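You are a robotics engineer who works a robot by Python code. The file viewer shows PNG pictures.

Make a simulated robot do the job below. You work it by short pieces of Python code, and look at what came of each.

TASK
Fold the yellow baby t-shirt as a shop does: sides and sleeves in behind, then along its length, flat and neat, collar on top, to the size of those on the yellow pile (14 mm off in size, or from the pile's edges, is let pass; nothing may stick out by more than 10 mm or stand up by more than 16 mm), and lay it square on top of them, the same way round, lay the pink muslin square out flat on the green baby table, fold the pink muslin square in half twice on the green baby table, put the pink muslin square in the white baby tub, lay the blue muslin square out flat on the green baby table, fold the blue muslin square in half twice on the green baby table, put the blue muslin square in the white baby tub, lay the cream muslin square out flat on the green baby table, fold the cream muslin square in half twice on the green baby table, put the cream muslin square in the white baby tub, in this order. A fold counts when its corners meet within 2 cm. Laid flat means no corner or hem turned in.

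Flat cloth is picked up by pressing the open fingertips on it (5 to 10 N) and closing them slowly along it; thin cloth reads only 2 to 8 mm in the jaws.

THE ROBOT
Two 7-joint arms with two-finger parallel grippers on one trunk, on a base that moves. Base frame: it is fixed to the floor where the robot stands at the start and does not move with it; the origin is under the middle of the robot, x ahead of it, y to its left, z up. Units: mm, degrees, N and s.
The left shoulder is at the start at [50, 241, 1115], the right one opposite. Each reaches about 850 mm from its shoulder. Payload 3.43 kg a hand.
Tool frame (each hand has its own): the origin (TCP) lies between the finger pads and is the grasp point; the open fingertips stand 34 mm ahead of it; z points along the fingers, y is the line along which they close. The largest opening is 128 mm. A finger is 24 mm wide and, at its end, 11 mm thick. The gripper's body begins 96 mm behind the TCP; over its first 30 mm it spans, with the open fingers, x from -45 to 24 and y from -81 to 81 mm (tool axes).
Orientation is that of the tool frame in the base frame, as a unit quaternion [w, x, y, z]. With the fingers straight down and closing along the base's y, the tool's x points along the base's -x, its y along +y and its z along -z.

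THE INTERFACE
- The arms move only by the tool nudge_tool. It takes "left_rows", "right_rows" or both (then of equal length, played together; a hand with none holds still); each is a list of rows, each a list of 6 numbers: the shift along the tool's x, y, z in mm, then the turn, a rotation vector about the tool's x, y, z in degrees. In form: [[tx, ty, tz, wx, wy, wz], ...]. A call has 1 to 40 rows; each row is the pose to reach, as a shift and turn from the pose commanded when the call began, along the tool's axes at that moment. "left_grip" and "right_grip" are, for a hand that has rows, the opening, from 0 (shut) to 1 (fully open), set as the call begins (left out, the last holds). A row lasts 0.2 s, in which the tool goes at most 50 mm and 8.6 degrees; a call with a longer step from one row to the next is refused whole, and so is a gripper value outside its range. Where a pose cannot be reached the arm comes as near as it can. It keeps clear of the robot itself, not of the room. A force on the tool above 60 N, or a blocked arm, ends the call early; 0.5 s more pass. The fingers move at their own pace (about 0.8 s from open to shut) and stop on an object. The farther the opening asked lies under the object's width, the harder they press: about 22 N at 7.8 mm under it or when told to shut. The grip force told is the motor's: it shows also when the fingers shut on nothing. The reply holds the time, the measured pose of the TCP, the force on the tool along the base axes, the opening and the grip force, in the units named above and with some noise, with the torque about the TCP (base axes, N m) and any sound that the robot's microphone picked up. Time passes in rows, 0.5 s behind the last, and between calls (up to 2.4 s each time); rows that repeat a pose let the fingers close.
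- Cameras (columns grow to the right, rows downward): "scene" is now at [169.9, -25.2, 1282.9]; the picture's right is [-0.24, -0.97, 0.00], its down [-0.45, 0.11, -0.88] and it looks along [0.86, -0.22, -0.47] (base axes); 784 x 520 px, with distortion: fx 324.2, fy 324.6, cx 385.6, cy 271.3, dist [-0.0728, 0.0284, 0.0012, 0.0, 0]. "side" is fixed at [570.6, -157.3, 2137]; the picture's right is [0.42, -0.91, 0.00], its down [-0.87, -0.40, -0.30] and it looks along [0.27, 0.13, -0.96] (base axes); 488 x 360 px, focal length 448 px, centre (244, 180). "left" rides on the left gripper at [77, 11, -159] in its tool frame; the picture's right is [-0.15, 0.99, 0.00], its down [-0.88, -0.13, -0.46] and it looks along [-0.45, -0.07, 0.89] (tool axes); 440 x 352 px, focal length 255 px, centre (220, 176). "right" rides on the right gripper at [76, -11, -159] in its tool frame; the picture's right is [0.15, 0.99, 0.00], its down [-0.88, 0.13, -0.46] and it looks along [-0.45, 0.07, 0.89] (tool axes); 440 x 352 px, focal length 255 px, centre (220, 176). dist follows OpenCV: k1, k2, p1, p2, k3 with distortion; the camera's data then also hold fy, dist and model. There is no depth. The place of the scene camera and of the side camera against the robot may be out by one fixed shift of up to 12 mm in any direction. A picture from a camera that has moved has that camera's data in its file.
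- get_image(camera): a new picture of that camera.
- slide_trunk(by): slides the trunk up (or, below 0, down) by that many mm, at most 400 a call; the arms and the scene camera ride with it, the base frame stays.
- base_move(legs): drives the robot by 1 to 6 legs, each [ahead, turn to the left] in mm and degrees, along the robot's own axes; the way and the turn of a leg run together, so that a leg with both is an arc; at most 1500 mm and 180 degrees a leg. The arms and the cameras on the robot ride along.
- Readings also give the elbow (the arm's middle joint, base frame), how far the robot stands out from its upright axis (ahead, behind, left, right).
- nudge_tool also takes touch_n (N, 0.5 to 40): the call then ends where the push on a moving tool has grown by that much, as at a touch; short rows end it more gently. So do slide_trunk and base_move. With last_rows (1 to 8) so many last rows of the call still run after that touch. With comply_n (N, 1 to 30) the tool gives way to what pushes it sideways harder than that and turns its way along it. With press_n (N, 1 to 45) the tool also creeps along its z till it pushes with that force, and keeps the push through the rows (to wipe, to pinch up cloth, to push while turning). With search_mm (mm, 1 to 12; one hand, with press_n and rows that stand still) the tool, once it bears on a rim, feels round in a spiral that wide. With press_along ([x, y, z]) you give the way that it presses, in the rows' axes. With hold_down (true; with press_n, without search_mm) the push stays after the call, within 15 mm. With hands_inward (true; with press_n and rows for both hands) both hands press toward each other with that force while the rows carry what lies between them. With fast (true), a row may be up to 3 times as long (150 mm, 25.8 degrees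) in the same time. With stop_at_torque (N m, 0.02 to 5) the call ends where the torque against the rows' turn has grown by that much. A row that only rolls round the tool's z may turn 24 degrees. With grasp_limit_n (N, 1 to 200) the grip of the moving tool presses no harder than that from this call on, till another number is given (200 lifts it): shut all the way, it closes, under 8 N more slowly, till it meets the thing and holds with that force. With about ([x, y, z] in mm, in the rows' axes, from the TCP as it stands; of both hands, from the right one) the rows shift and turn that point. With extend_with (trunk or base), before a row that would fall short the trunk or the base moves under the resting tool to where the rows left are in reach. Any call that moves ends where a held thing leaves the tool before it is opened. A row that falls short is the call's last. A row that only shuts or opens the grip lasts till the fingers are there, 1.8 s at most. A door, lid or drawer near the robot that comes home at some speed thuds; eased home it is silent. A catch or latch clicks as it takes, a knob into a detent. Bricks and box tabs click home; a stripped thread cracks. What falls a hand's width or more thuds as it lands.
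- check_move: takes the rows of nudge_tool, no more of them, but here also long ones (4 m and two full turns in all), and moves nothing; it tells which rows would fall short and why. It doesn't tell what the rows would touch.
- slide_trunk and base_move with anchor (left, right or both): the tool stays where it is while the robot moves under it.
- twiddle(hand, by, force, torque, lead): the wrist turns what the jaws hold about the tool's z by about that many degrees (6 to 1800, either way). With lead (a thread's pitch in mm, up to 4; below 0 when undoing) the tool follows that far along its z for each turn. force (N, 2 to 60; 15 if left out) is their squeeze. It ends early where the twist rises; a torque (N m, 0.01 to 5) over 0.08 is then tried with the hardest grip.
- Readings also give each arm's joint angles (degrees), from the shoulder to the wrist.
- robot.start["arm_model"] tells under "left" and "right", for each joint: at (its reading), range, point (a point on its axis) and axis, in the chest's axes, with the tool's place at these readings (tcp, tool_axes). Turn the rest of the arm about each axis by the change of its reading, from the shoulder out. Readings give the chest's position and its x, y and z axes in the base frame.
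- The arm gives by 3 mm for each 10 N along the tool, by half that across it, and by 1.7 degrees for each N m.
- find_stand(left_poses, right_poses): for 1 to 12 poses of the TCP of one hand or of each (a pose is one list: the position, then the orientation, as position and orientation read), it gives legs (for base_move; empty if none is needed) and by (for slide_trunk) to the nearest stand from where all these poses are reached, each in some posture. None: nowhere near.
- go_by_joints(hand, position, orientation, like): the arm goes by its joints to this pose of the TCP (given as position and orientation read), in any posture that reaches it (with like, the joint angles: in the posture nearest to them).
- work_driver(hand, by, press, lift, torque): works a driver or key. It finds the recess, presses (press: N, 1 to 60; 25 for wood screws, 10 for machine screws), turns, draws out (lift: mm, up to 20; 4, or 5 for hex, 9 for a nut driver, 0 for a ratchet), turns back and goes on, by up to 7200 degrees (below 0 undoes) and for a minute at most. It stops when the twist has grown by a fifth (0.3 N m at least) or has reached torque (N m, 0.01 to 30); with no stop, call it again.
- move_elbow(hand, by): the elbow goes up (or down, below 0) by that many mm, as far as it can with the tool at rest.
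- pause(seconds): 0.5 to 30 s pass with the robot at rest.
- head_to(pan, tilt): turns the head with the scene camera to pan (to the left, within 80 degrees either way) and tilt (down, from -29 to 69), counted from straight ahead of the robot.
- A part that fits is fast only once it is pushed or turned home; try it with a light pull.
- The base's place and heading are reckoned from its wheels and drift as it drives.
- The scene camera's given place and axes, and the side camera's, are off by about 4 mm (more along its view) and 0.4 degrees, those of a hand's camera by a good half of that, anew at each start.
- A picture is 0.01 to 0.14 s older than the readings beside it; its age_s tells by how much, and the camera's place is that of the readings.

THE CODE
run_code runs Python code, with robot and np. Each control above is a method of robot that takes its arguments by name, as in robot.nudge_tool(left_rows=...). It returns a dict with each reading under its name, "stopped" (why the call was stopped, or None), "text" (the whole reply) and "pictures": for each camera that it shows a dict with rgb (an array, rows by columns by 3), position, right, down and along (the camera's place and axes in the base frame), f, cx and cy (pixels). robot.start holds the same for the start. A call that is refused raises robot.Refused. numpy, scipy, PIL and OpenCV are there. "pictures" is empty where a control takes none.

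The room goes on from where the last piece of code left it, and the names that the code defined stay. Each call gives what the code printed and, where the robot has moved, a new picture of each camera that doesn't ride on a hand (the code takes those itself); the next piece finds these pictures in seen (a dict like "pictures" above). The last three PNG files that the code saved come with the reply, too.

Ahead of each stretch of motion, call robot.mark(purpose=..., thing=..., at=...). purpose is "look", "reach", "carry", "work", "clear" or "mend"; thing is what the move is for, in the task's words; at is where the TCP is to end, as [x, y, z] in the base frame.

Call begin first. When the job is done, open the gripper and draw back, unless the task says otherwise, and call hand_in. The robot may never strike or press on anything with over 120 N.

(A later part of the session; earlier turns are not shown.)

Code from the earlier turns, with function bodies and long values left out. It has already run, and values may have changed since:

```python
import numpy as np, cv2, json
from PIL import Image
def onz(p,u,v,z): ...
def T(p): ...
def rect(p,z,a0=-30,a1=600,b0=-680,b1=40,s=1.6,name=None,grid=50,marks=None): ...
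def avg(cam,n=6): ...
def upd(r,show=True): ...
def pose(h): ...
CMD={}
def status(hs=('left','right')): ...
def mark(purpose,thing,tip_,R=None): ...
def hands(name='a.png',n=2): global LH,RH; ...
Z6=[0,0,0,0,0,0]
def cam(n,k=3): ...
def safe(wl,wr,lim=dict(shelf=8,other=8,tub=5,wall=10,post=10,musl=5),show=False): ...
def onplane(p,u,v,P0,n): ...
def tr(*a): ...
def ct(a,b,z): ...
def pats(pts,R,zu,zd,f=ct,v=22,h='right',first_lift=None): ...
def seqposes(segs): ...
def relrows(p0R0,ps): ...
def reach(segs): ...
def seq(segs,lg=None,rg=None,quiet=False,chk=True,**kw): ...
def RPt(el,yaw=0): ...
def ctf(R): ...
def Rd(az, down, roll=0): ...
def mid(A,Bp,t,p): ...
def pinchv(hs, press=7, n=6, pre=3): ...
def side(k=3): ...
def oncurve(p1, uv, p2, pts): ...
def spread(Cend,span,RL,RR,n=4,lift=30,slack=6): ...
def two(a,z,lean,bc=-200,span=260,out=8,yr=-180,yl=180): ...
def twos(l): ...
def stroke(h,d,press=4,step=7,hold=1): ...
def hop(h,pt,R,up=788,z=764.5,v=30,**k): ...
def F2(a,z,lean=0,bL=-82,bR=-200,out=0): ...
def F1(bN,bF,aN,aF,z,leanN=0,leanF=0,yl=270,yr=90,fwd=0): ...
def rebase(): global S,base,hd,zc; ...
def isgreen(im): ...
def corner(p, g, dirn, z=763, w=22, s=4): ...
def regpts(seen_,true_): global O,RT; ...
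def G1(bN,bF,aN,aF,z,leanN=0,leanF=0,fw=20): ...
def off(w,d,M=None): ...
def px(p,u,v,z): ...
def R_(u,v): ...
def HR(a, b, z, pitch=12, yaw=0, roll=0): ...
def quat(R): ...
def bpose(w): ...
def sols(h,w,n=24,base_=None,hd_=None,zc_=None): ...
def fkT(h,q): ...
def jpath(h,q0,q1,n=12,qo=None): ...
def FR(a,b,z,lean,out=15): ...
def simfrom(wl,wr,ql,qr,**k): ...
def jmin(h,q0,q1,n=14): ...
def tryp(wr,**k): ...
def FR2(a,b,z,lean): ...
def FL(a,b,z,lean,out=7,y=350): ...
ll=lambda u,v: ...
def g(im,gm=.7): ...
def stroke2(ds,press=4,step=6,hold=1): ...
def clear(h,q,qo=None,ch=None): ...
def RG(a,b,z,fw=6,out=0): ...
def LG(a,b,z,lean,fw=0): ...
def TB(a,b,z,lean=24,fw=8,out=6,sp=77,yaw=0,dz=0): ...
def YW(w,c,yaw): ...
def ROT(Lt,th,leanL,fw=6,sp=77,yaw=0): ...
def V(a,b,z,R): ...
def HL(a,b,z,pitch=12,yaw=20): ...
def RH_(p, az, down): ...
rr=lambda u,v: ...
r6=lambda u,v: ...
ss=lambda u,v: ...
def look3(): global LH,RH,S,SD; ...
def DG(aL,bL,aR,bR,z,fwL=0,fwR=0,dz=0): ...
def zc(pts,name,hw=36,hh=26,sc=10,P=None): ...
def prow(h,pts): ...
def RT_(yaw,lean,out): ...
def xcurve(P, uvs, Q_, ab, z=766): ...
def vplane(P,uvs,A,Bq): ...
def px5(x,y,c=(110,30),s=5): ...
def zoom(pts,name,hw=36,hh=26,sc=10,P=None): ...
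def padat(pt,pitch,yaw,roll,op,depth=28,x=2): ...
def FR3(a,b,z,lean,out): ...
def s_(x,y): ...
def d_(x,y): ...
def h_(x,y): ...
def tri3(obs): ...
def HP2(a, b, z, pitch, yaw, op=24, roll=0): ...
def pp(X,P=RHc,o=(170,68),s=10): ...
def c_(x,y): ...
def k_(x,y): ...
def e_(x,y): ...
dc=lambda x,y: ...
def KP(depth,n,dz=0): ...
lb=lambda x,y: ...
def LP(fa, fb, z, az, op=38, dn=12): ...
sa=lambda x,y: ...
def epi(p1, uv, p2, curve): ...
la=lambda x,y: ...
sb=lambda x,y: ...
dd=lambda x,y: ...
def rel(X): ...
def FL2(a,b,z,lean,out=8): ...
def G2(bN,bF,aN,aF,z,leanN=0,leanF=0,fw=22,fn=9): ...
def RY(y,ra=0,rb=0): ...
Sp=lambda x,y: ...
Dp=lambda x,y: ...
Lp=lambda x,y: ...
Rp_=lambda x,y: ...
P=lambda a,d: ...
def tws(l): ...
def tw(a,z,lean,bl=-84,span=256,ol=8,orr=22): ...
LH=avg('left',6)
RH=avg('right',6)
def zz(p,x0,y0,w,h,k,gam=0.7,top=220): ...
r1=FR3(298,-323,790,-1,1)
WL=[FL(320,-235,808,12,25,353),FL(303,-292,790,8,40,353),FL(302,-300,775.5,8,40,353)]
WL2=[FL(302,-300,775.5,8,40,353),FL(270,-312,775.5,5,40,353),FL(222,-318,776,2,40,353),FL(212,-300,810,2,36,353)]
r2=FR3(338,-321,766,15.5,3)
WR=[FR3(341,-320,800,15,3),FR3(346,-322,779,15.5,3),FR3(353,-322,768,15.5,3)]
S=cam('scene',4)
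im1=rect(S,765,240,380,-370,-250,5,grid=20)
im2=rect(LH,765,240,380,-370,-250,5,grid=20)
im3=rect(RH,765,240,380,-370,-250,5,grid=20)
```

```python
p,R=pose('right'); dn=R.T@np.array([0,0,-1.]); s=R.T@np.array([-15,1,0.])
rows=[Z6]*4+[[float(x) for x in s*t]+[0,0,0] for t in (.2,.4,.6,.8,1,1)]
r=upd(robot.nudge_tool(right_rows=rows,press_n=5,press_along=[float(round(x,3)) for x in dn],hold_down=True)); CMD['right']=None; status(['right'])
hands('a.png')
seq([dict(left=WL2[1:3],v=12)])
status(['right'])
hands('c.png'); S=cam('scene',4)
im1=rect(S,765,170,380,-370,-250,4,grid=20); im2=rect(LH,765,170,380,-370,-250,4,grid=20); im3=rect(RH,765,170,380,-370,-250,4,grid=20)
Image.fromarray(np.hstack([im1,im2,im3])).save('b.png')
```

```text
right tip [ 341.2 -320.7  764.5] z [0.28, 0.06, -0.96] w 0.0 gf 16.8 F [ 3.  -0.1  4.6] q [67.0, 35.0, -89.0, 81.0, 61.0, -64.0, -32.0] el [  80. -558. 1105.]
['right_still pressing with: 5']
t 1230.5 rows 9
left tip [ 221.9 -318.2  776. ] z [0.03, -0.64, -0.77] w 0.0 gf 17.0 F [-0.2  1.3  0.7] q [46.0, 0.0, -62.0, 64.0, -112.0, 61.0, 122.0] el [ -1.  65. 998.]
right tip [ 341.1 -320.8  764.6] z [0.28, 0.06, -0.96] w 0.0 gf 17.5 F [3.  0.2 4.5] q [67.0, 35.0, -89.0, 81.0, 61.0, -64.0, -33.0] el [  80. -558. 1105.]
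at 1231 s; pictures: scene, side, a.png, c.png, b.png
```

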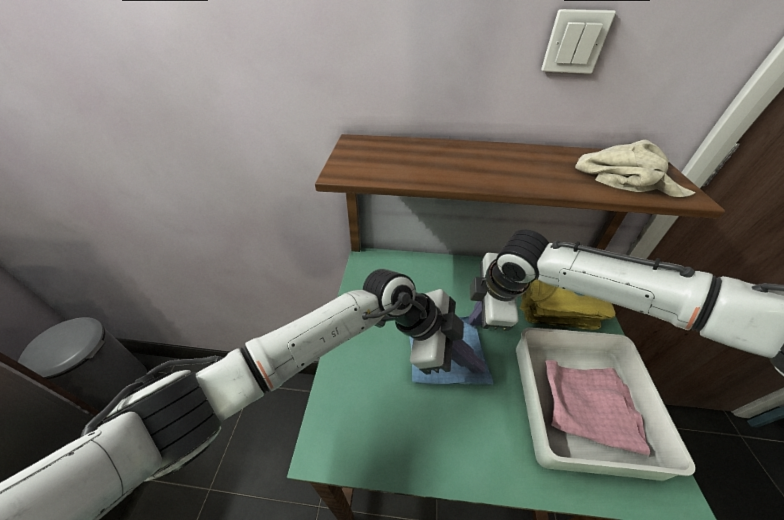

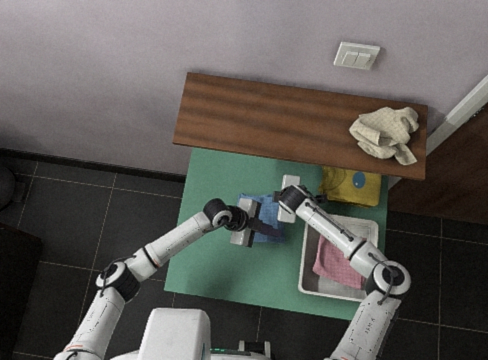

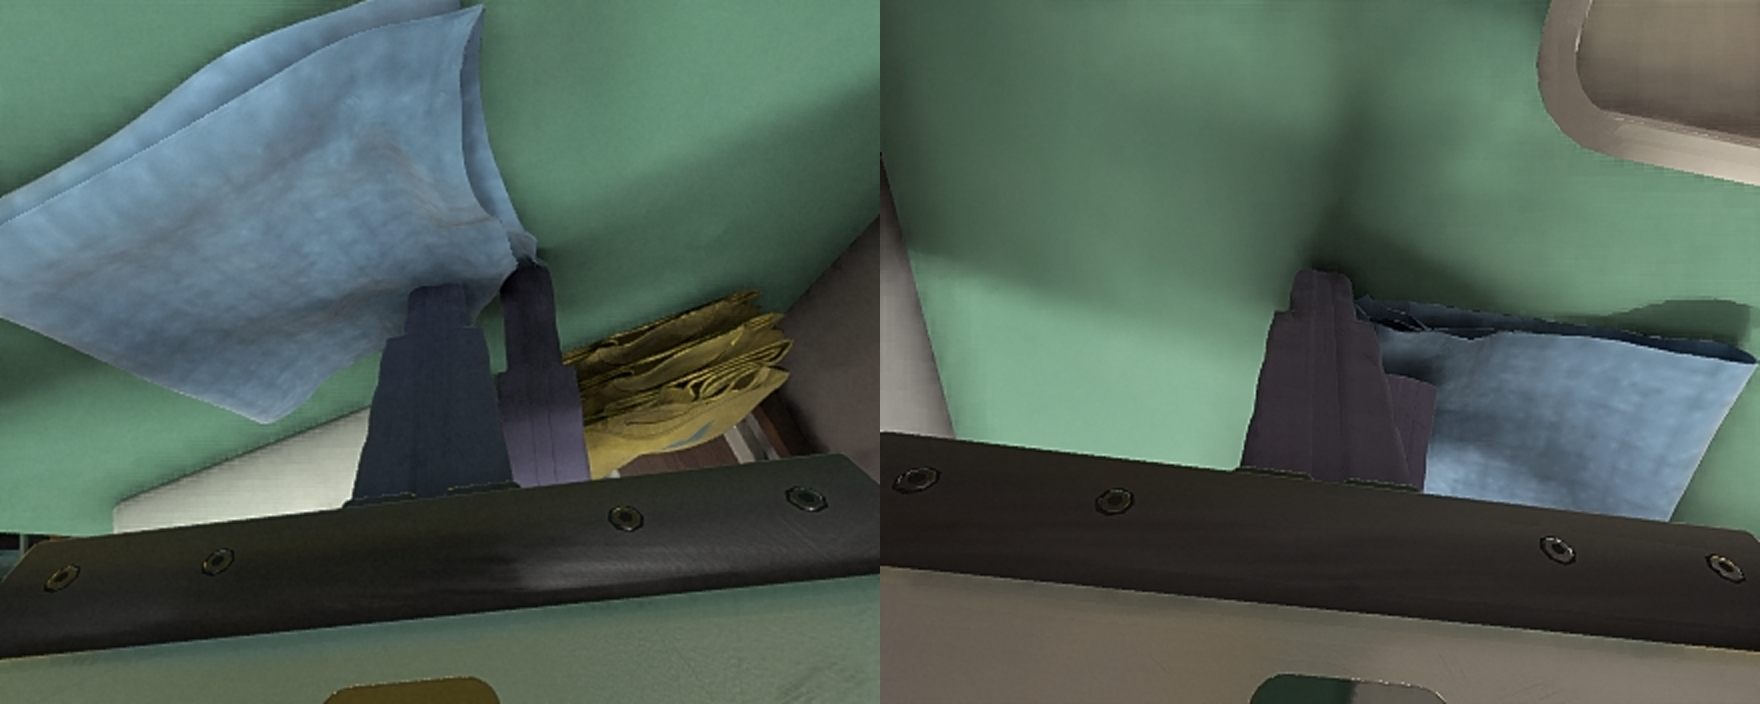

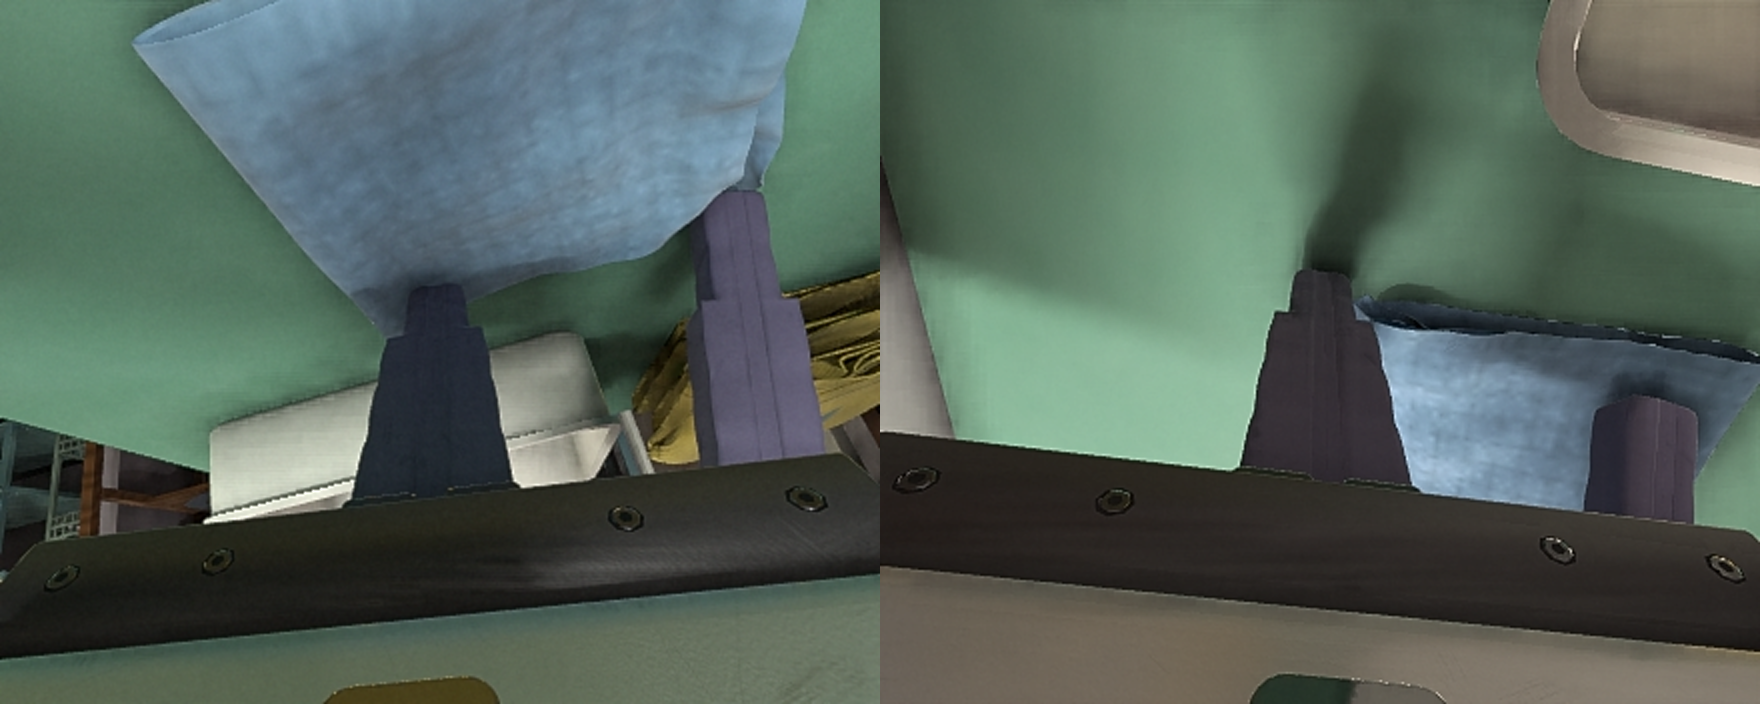

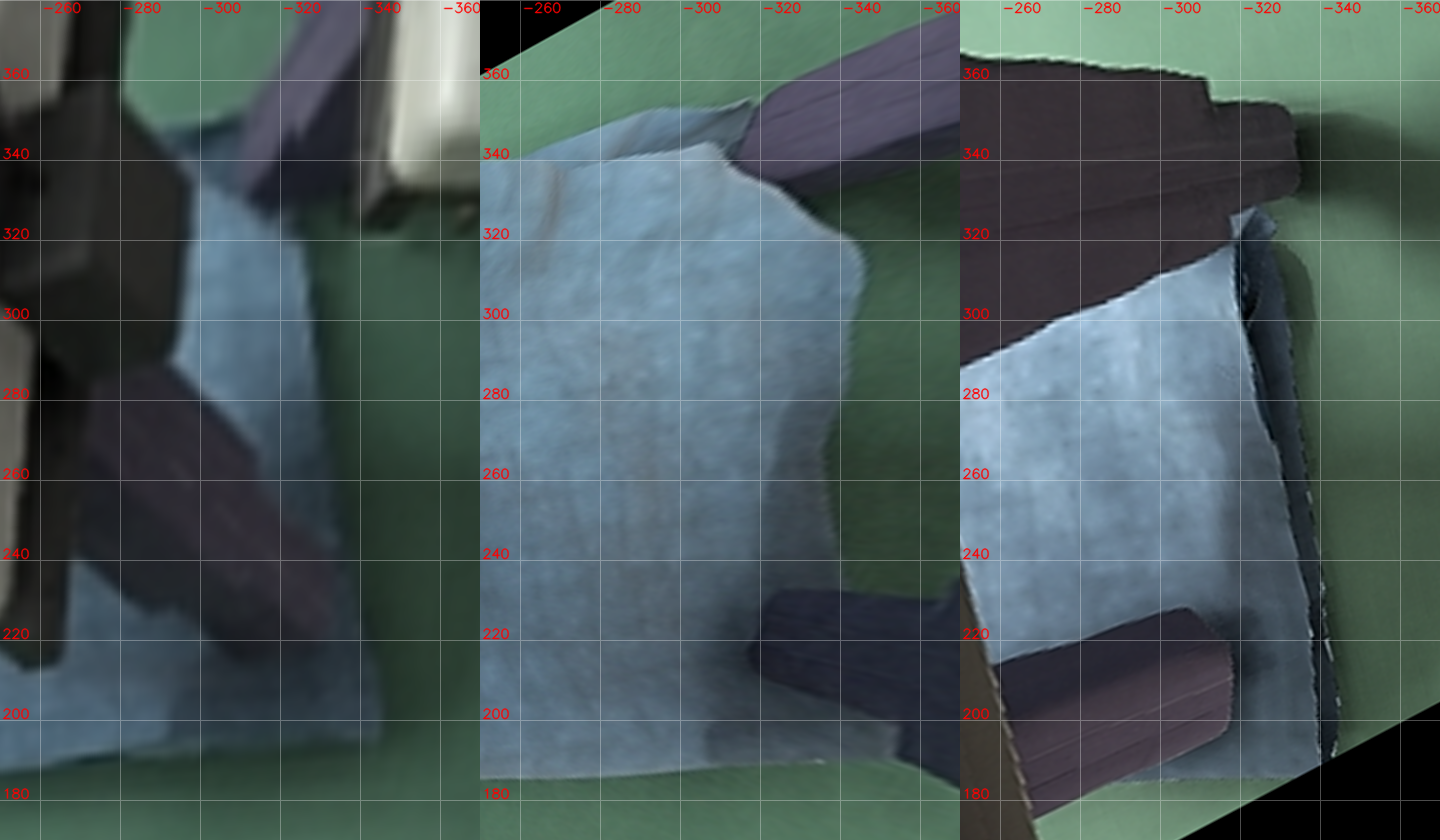

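```python
seq([dict(right=[FR3(341,-321,780,15.5,3),FR3(342,-306,806,15,3)],v=12)],quiet=True)
LH=avg('left',4); RH=avg('right',4); S=cam('scene',4)
hands('a.png')
im1=rect(S,765,240,380,-370,-250,5,grid=20); im2=rect(LH,765,240,380,-370,-250,5,grid=20); im3=rect(RH,765,240,380,-370,-250,5,grid=20)
Image.fromarray(np.hstack([im1,im2,im3])).save('b.png')
```

```text
right off by 5.4
at 1232 s; pictures: scene, side, a.png, b.png
```

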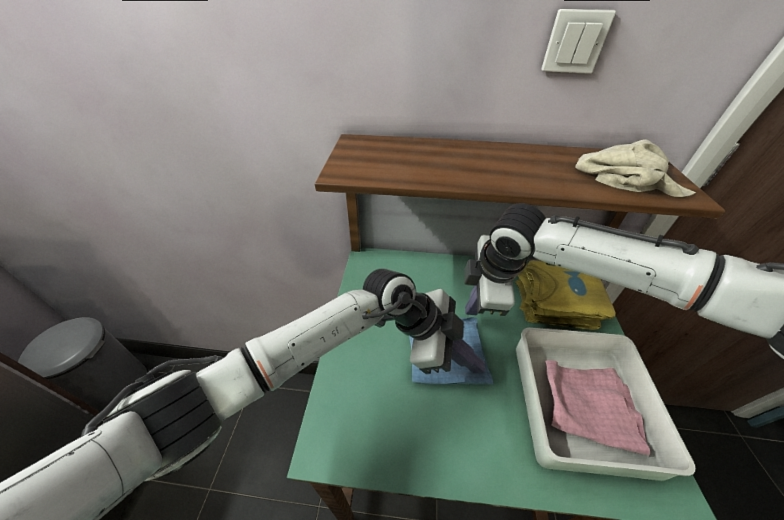

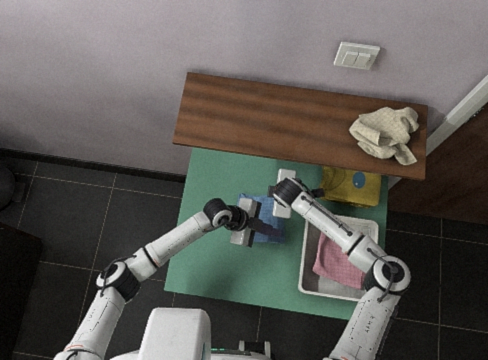

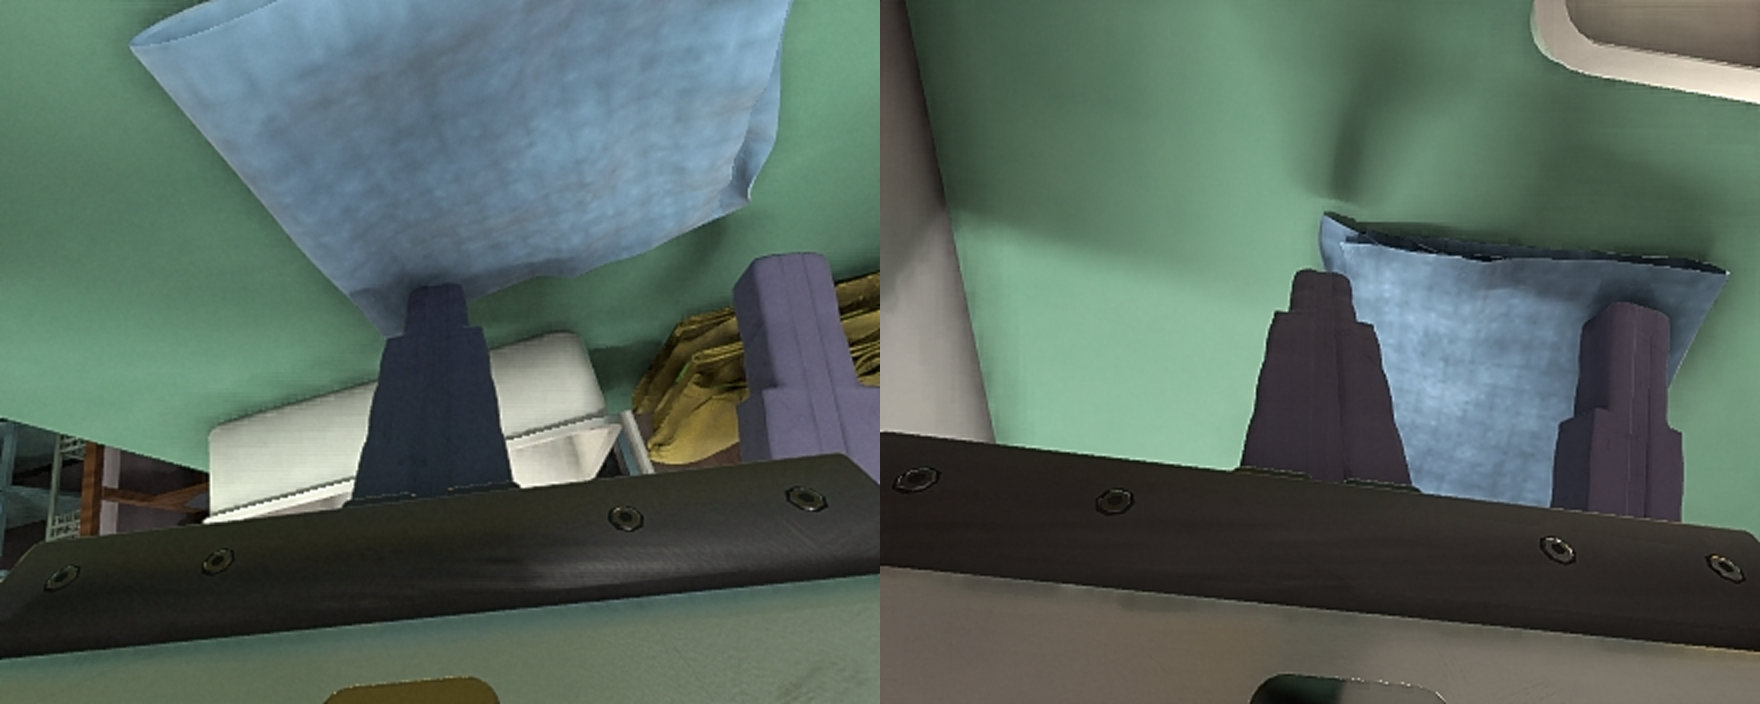

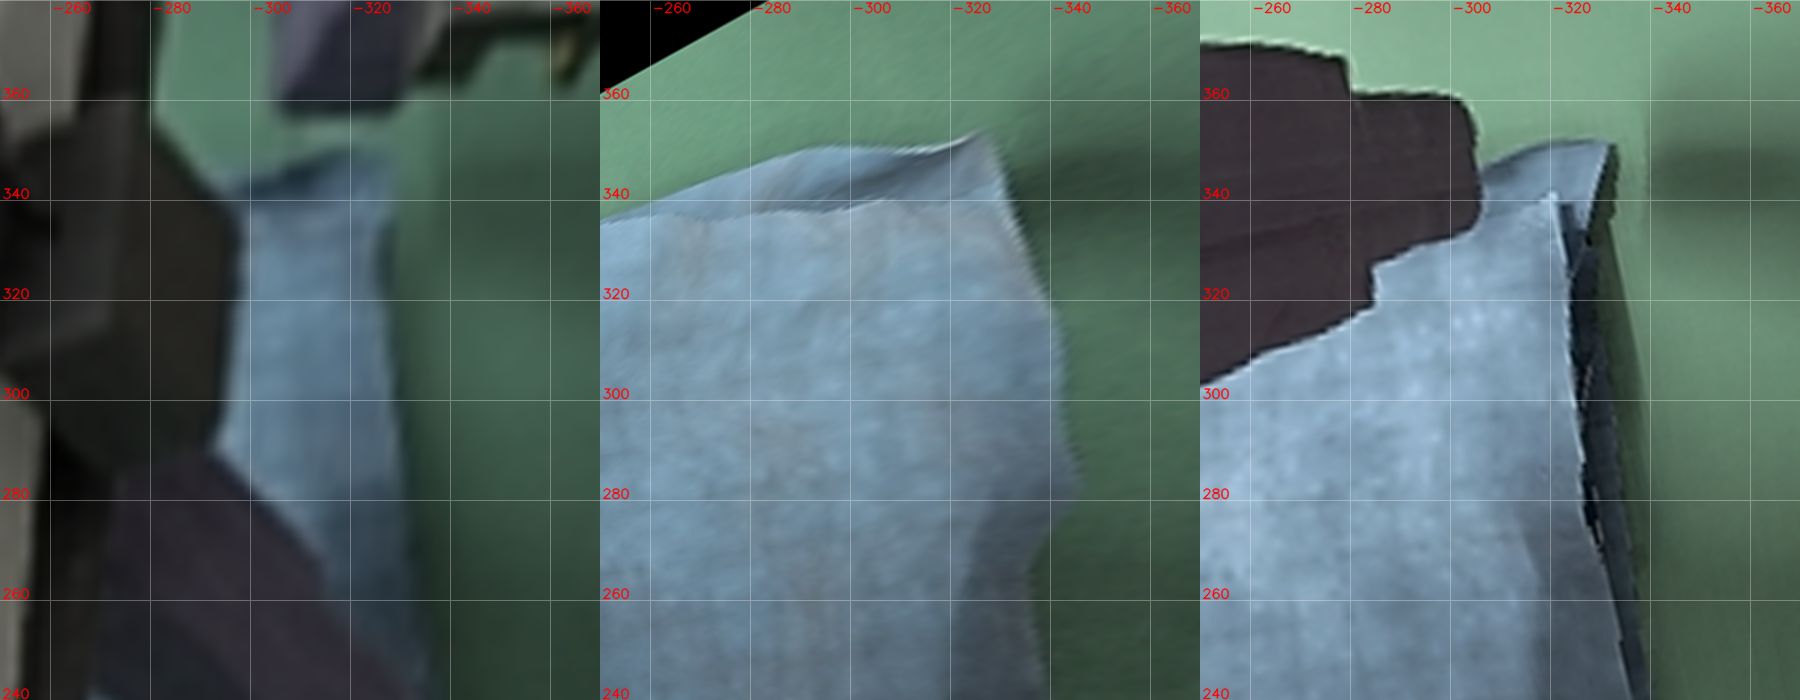

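```python
RH=avg('right',10)
Image.fromarray(zz(RH,212,98,100,45,16,gam=0.5,top=150)).save('a.png')
status()
```

```text
left tip [ 222.3 -318.4  776. ] z [0.03, -0.64, -0.77] w 0.0 gf 16.5 F [-0.4  0.3  1.3] q [46.0, -0.0, -62.0, 64.0, -112.0, 61.0, 122.0] el [ -1.  64. 998.]
right tip [ 338.1 -306.3  801.9] z [0.25, 0.04, -0.97] w 0.0 gf 17.1 F [-0.9 -1.6 -1.1] q [71.0, 34.0, -87.0, 83.0, 64.0, -70.0, -32.0] el [  88. -551. 1119.]
at 1232 s; pictures: a.png
```

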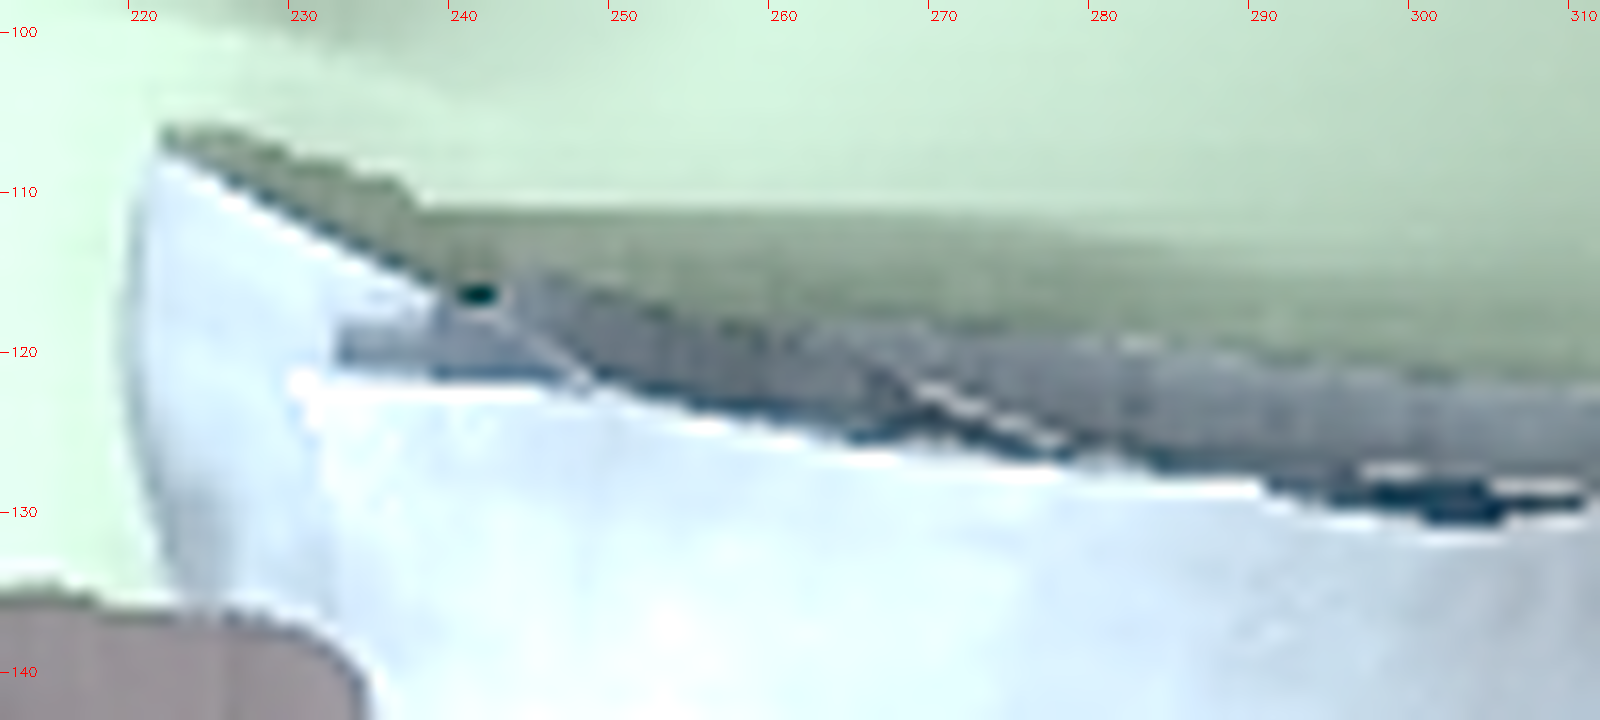

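```python
WL=[FL(235,-310,795,3,44,353),FL(296,-314,797,7,52,353),FL(306,-319,777,8,52,353)]
WR=[FR3(345,-316,795,15,4),FR3(352,-323,782,15.5,5),FR3(353.5,-324,768,15.5,5)]
WL2=[FL(270,-326,776.5,5,52,353),FL(226,-332,777,2,50,353)]
r2=FR3(343,-324,765,15.5,5)
try: safe(WL+[WL[-1]]+WL2,WR+[r2]*3,show=True)
except Exception as e: print(e)
print(reach([dict(left=WL,right=WR,v=16),dict(left=WL2,v=16)]))
```

```text
0 0.0 e 0.0 0.0 [ 54   3 -77  64 -99  52 124] [ 68  34 -83  83  62 -72 -33] [23, 64, 63, 4, 184, 277, 110, 12]
0 1.0 e 0.0 0.0 [ 60   6 -84  65 -85  45 119] [ 66  35 -81  82  61 -70 -36] [21, 61, 72, 22, 178, 262, 100, 33]
1 1.0 e 0.0 0.0 [ 60  -1 -80  41 -65  46  89] [ 63  35 -78  79  60 -68 -39] [20, 59, 69, 14, 172, 204, 93, 21]
2 1.0 e 0.0 0.0 [ 59  -8 -79  28 -61  48  79] [ 61  34 -76  77  59 -67 -40] [21, 62, 56, 0, 171, 196, 92, 11]
3 1.0 e 0.0 0.0 [ 59  -8 -79  28 -61  48  79] [ 60  36 -77  80  58 -67 -39] [32, 73, 54, 0, 181, 196, 92, 13]
4 1.0 e 0.0 0.0 [ 57  -1 -81  44 -68  44  92] [ 60  36 -77  80  58 -67 -39] [32, 73, 54, 0, 181, 229, 92, 34]
5 1.0 e 0.0 0.0 [ 56   4 -83  59 -78  42 108] [ 60  36 -77  80  58 -67 -39] [32, 73, 51, 0, 181, 270, 92, 33]
{'shelf': 20.0, 'musl': 59.0, 'tub': 51.0, 'table': 0.0, 'wall': 171.0, 'post': 196.0, 'pile': 92.0, 'other': 10.0}
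(16, 'every row is in reach')
at 1232 s; pictures: scene, side
```

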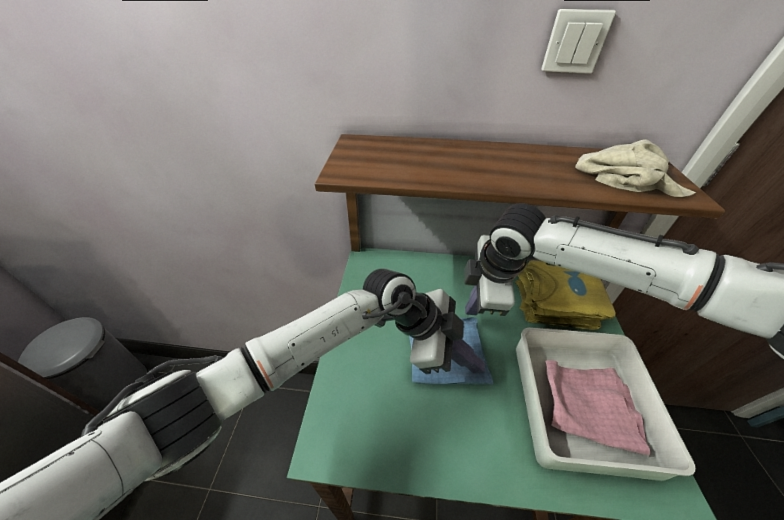

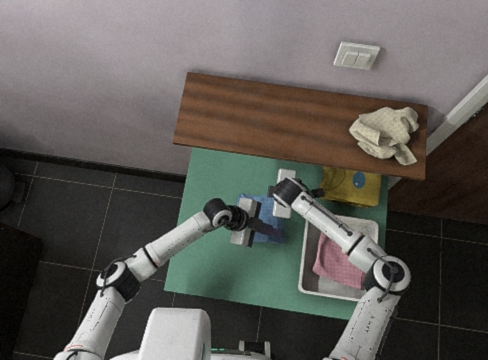

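```python
WL=[FL(235,-310,795,3,44,353),FL(292,-314,800,7,52,353),FL(308,-316,792,8,52,353)]
seq([dict(left=WL,right=WR,v=16)],quiet=True)
p,R=pose('right'); dn=R.T@np.array([0,0,-1.]); s=R.T@np.array([-12,1,0.])
rows=[Z6]*5+[[float(x) for x in s*t]+[0,0,0] for t in (.2,.4,.6,.8,1,1)]
r=upd(robot.nudge_tool(right_rows=rows,press_n=5,press_along=[float(round(x,3)) for x in dn],hold_down=True)); CMD['right']=None; status(['right'])
hands('a.png')
seq([dict(left=[FL(304,-319,776.5,8,52,353)]+WL2,v=10)])
status(['right'])
hands('c.png'); S=cam('scene',4)
im1=rect(S,765,170,380,-370,-250,4,grid=20); im2=rect(LH,765,170,380,-370,-250,4,grid=20); im3=rect(RH,765,170,380,-370,-250,4,grid=20)
Image.fromarray(np.hstack([im1,im2,im3])).save('b.png')
```

```text
right tip [ 345.2 -322.9  763.8] z [0.28, 0.09, -0.96] w 0.0 gf 17.5 F [ 4.4 -1.1  5.3] q [66.0, 36.0, -87.0, 80.0, 62.0, -62.0, -35.0] el [  75. -562. 1101.]
['right_still pressing with: 5']
t 1239.5 rows 12
left tip [ 226.1 -332.3  776.7] z [0.02, -0.76, -0.65] w 0.0 gf 17.1 F [0.4 1.7 0.4] q [42.0, -1.0, -56.0, 59.0, -104.0, 57.0, 108.0] el [-14.  58. 984.]
right tip [ 345.  -322.9  763.8] z [0.28, 0.09, -0.96] w 0.0 gf 17.5 F [ 4.1 -0.9  5.1] q [66.0, 36.0, -87.0, 80.0, 62.0, -62.0, -35.0] el [  75. -562. 1101.]
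at 1240 s; pictures: scene, side, a.png, c.png, b.png
```

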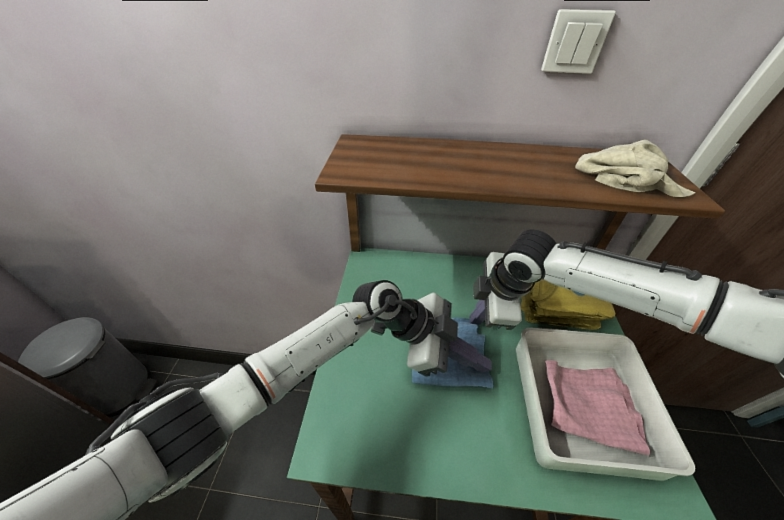

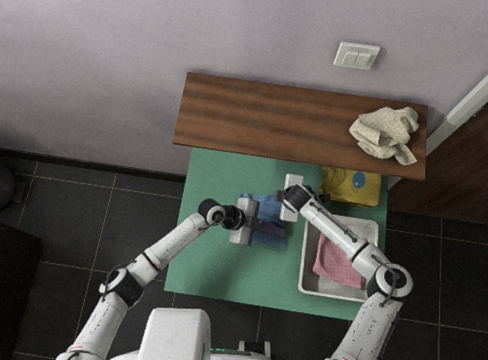

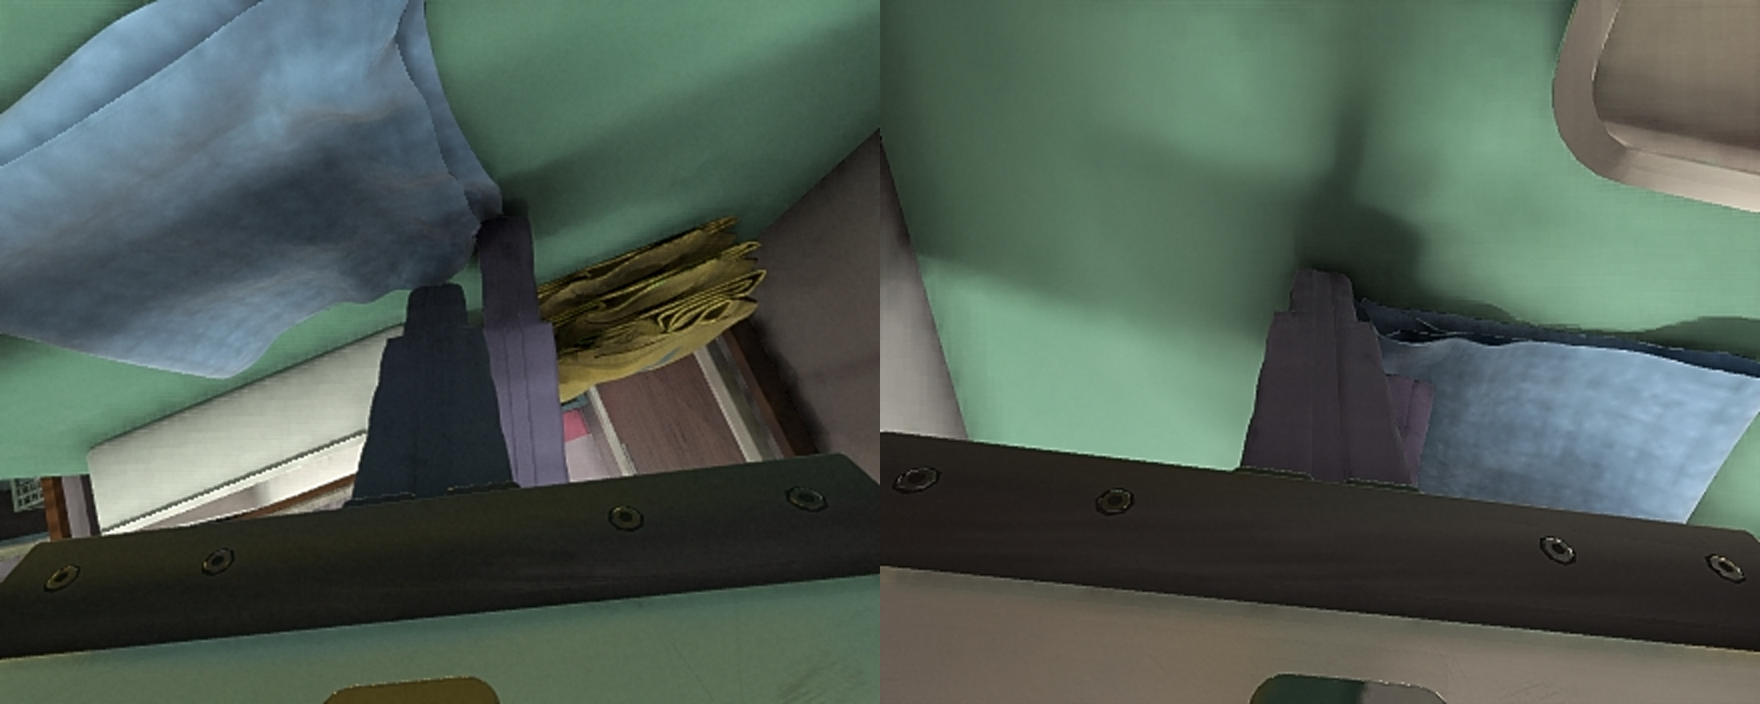

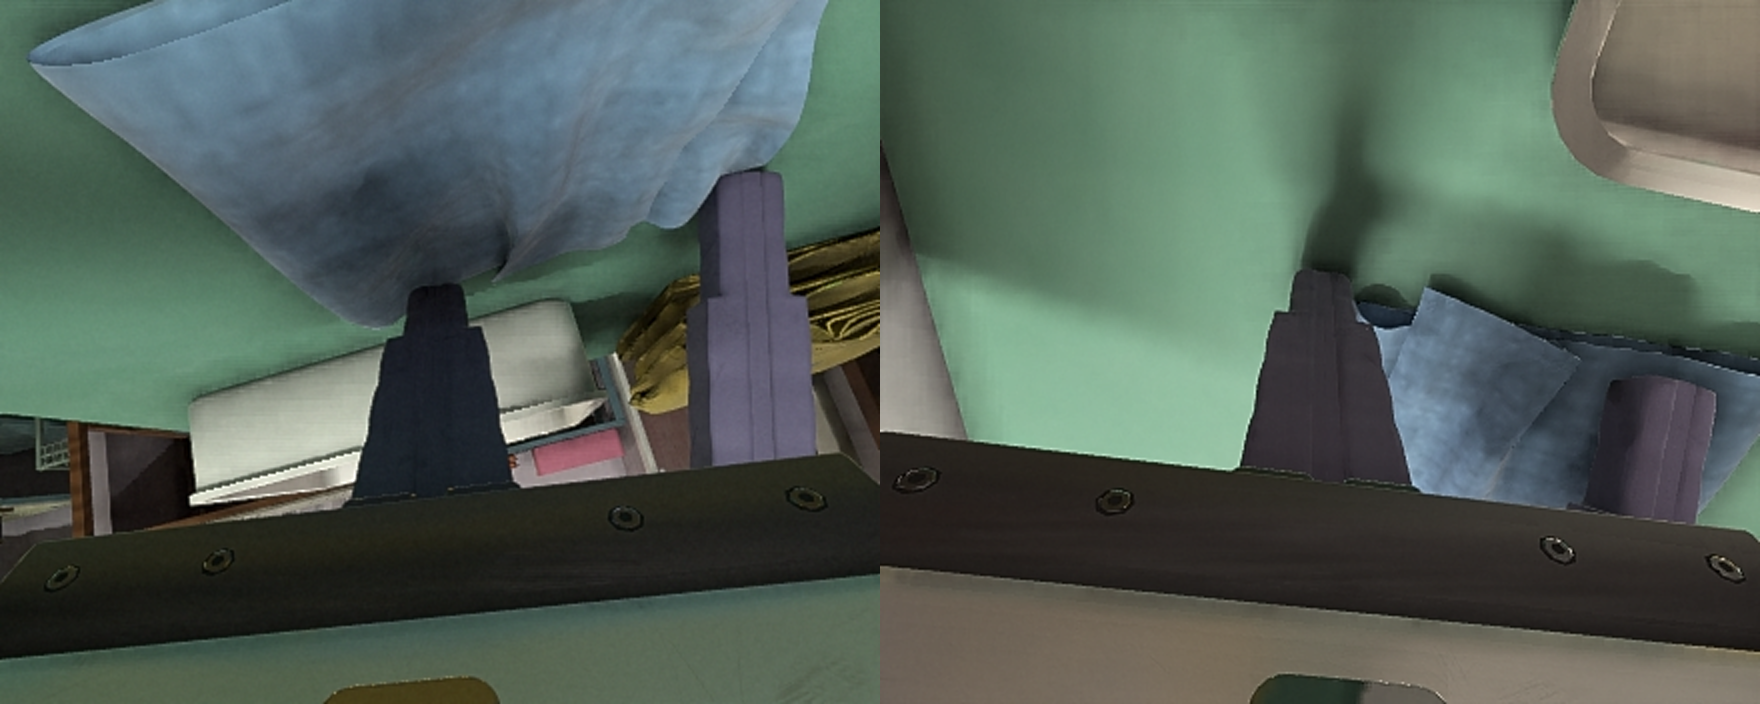

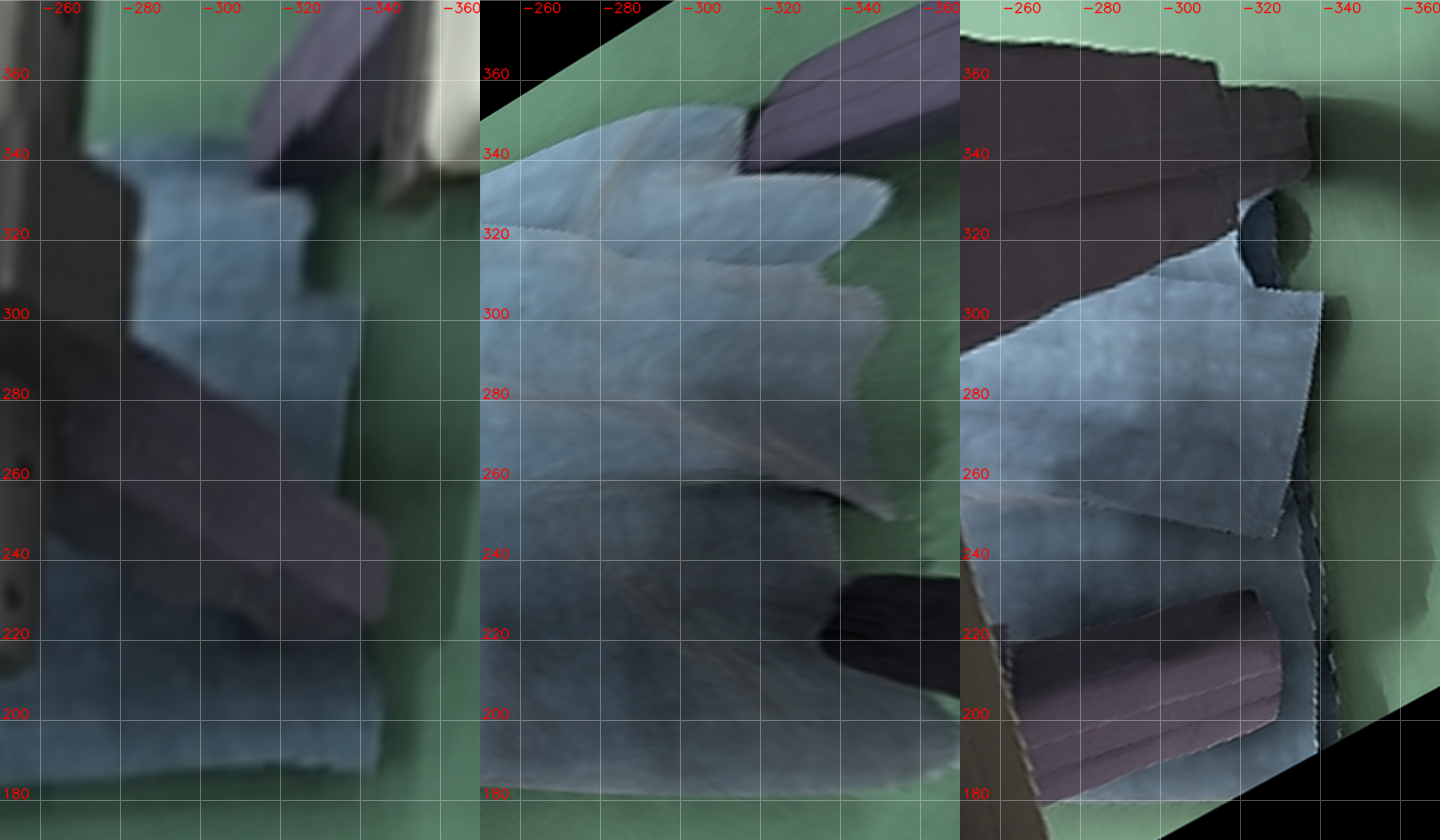

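```python
WL=[FL(224,-322,795,2,46,353),FL(222,-265,822,2,30,353),FL(225,-190,840,2,16,353)]
WR=[FR3(345,-323,776,15.5,5),FR3(335,-316,800,13,3),FR3(300,-308,806,8,1)]
safe(WL,WR)
CMD['right']=None
seq([dict(left=WL,right=WR,v=20)])
hands('a.png'); S=cam('scene',4)
im1=rect(S,765,170,380,-370,-250,4,grid=20); im2=rect(LH,765,170,380,-370,-250,4,grid=20); im3=rect(RH,765,170,380,-370,-250,4,grid=20)
Image.fromarray(np.hstack([im1,im2,im3])).save('b.png')
```

```text
{'shelf': 21.0, 'musl': 61.0, 'tub': 50.0, 'table': 0.0, 'wall': 179.0, 'post': 254.0, 'pile': 93.0, 'other': 31.0}
t 1241.8 rows 10
left tip [ 224.6 -190.3  839.6] z [0.03, -0.27, -0.96] w 0.0 gf 16.6 F [-0.1  0.6  2.2] q [59.0, 9.0, -66.0, 80.0, -116.0, 87.0, 138.0] el [  33.  116. 1055.]
right tip [ 297.1 -308.6  804.9] z [0.13, 0.02, -0.99] w 0.0 gf 17.2 F [-0.2 -0.   0.7] q [70.0, 35.0, -86.0, 86.0, 69.0, -77.0, -32.0] el [  86. -553. 1119.]
at 1242 s; pictures: scene, side, a.png, b.png
```

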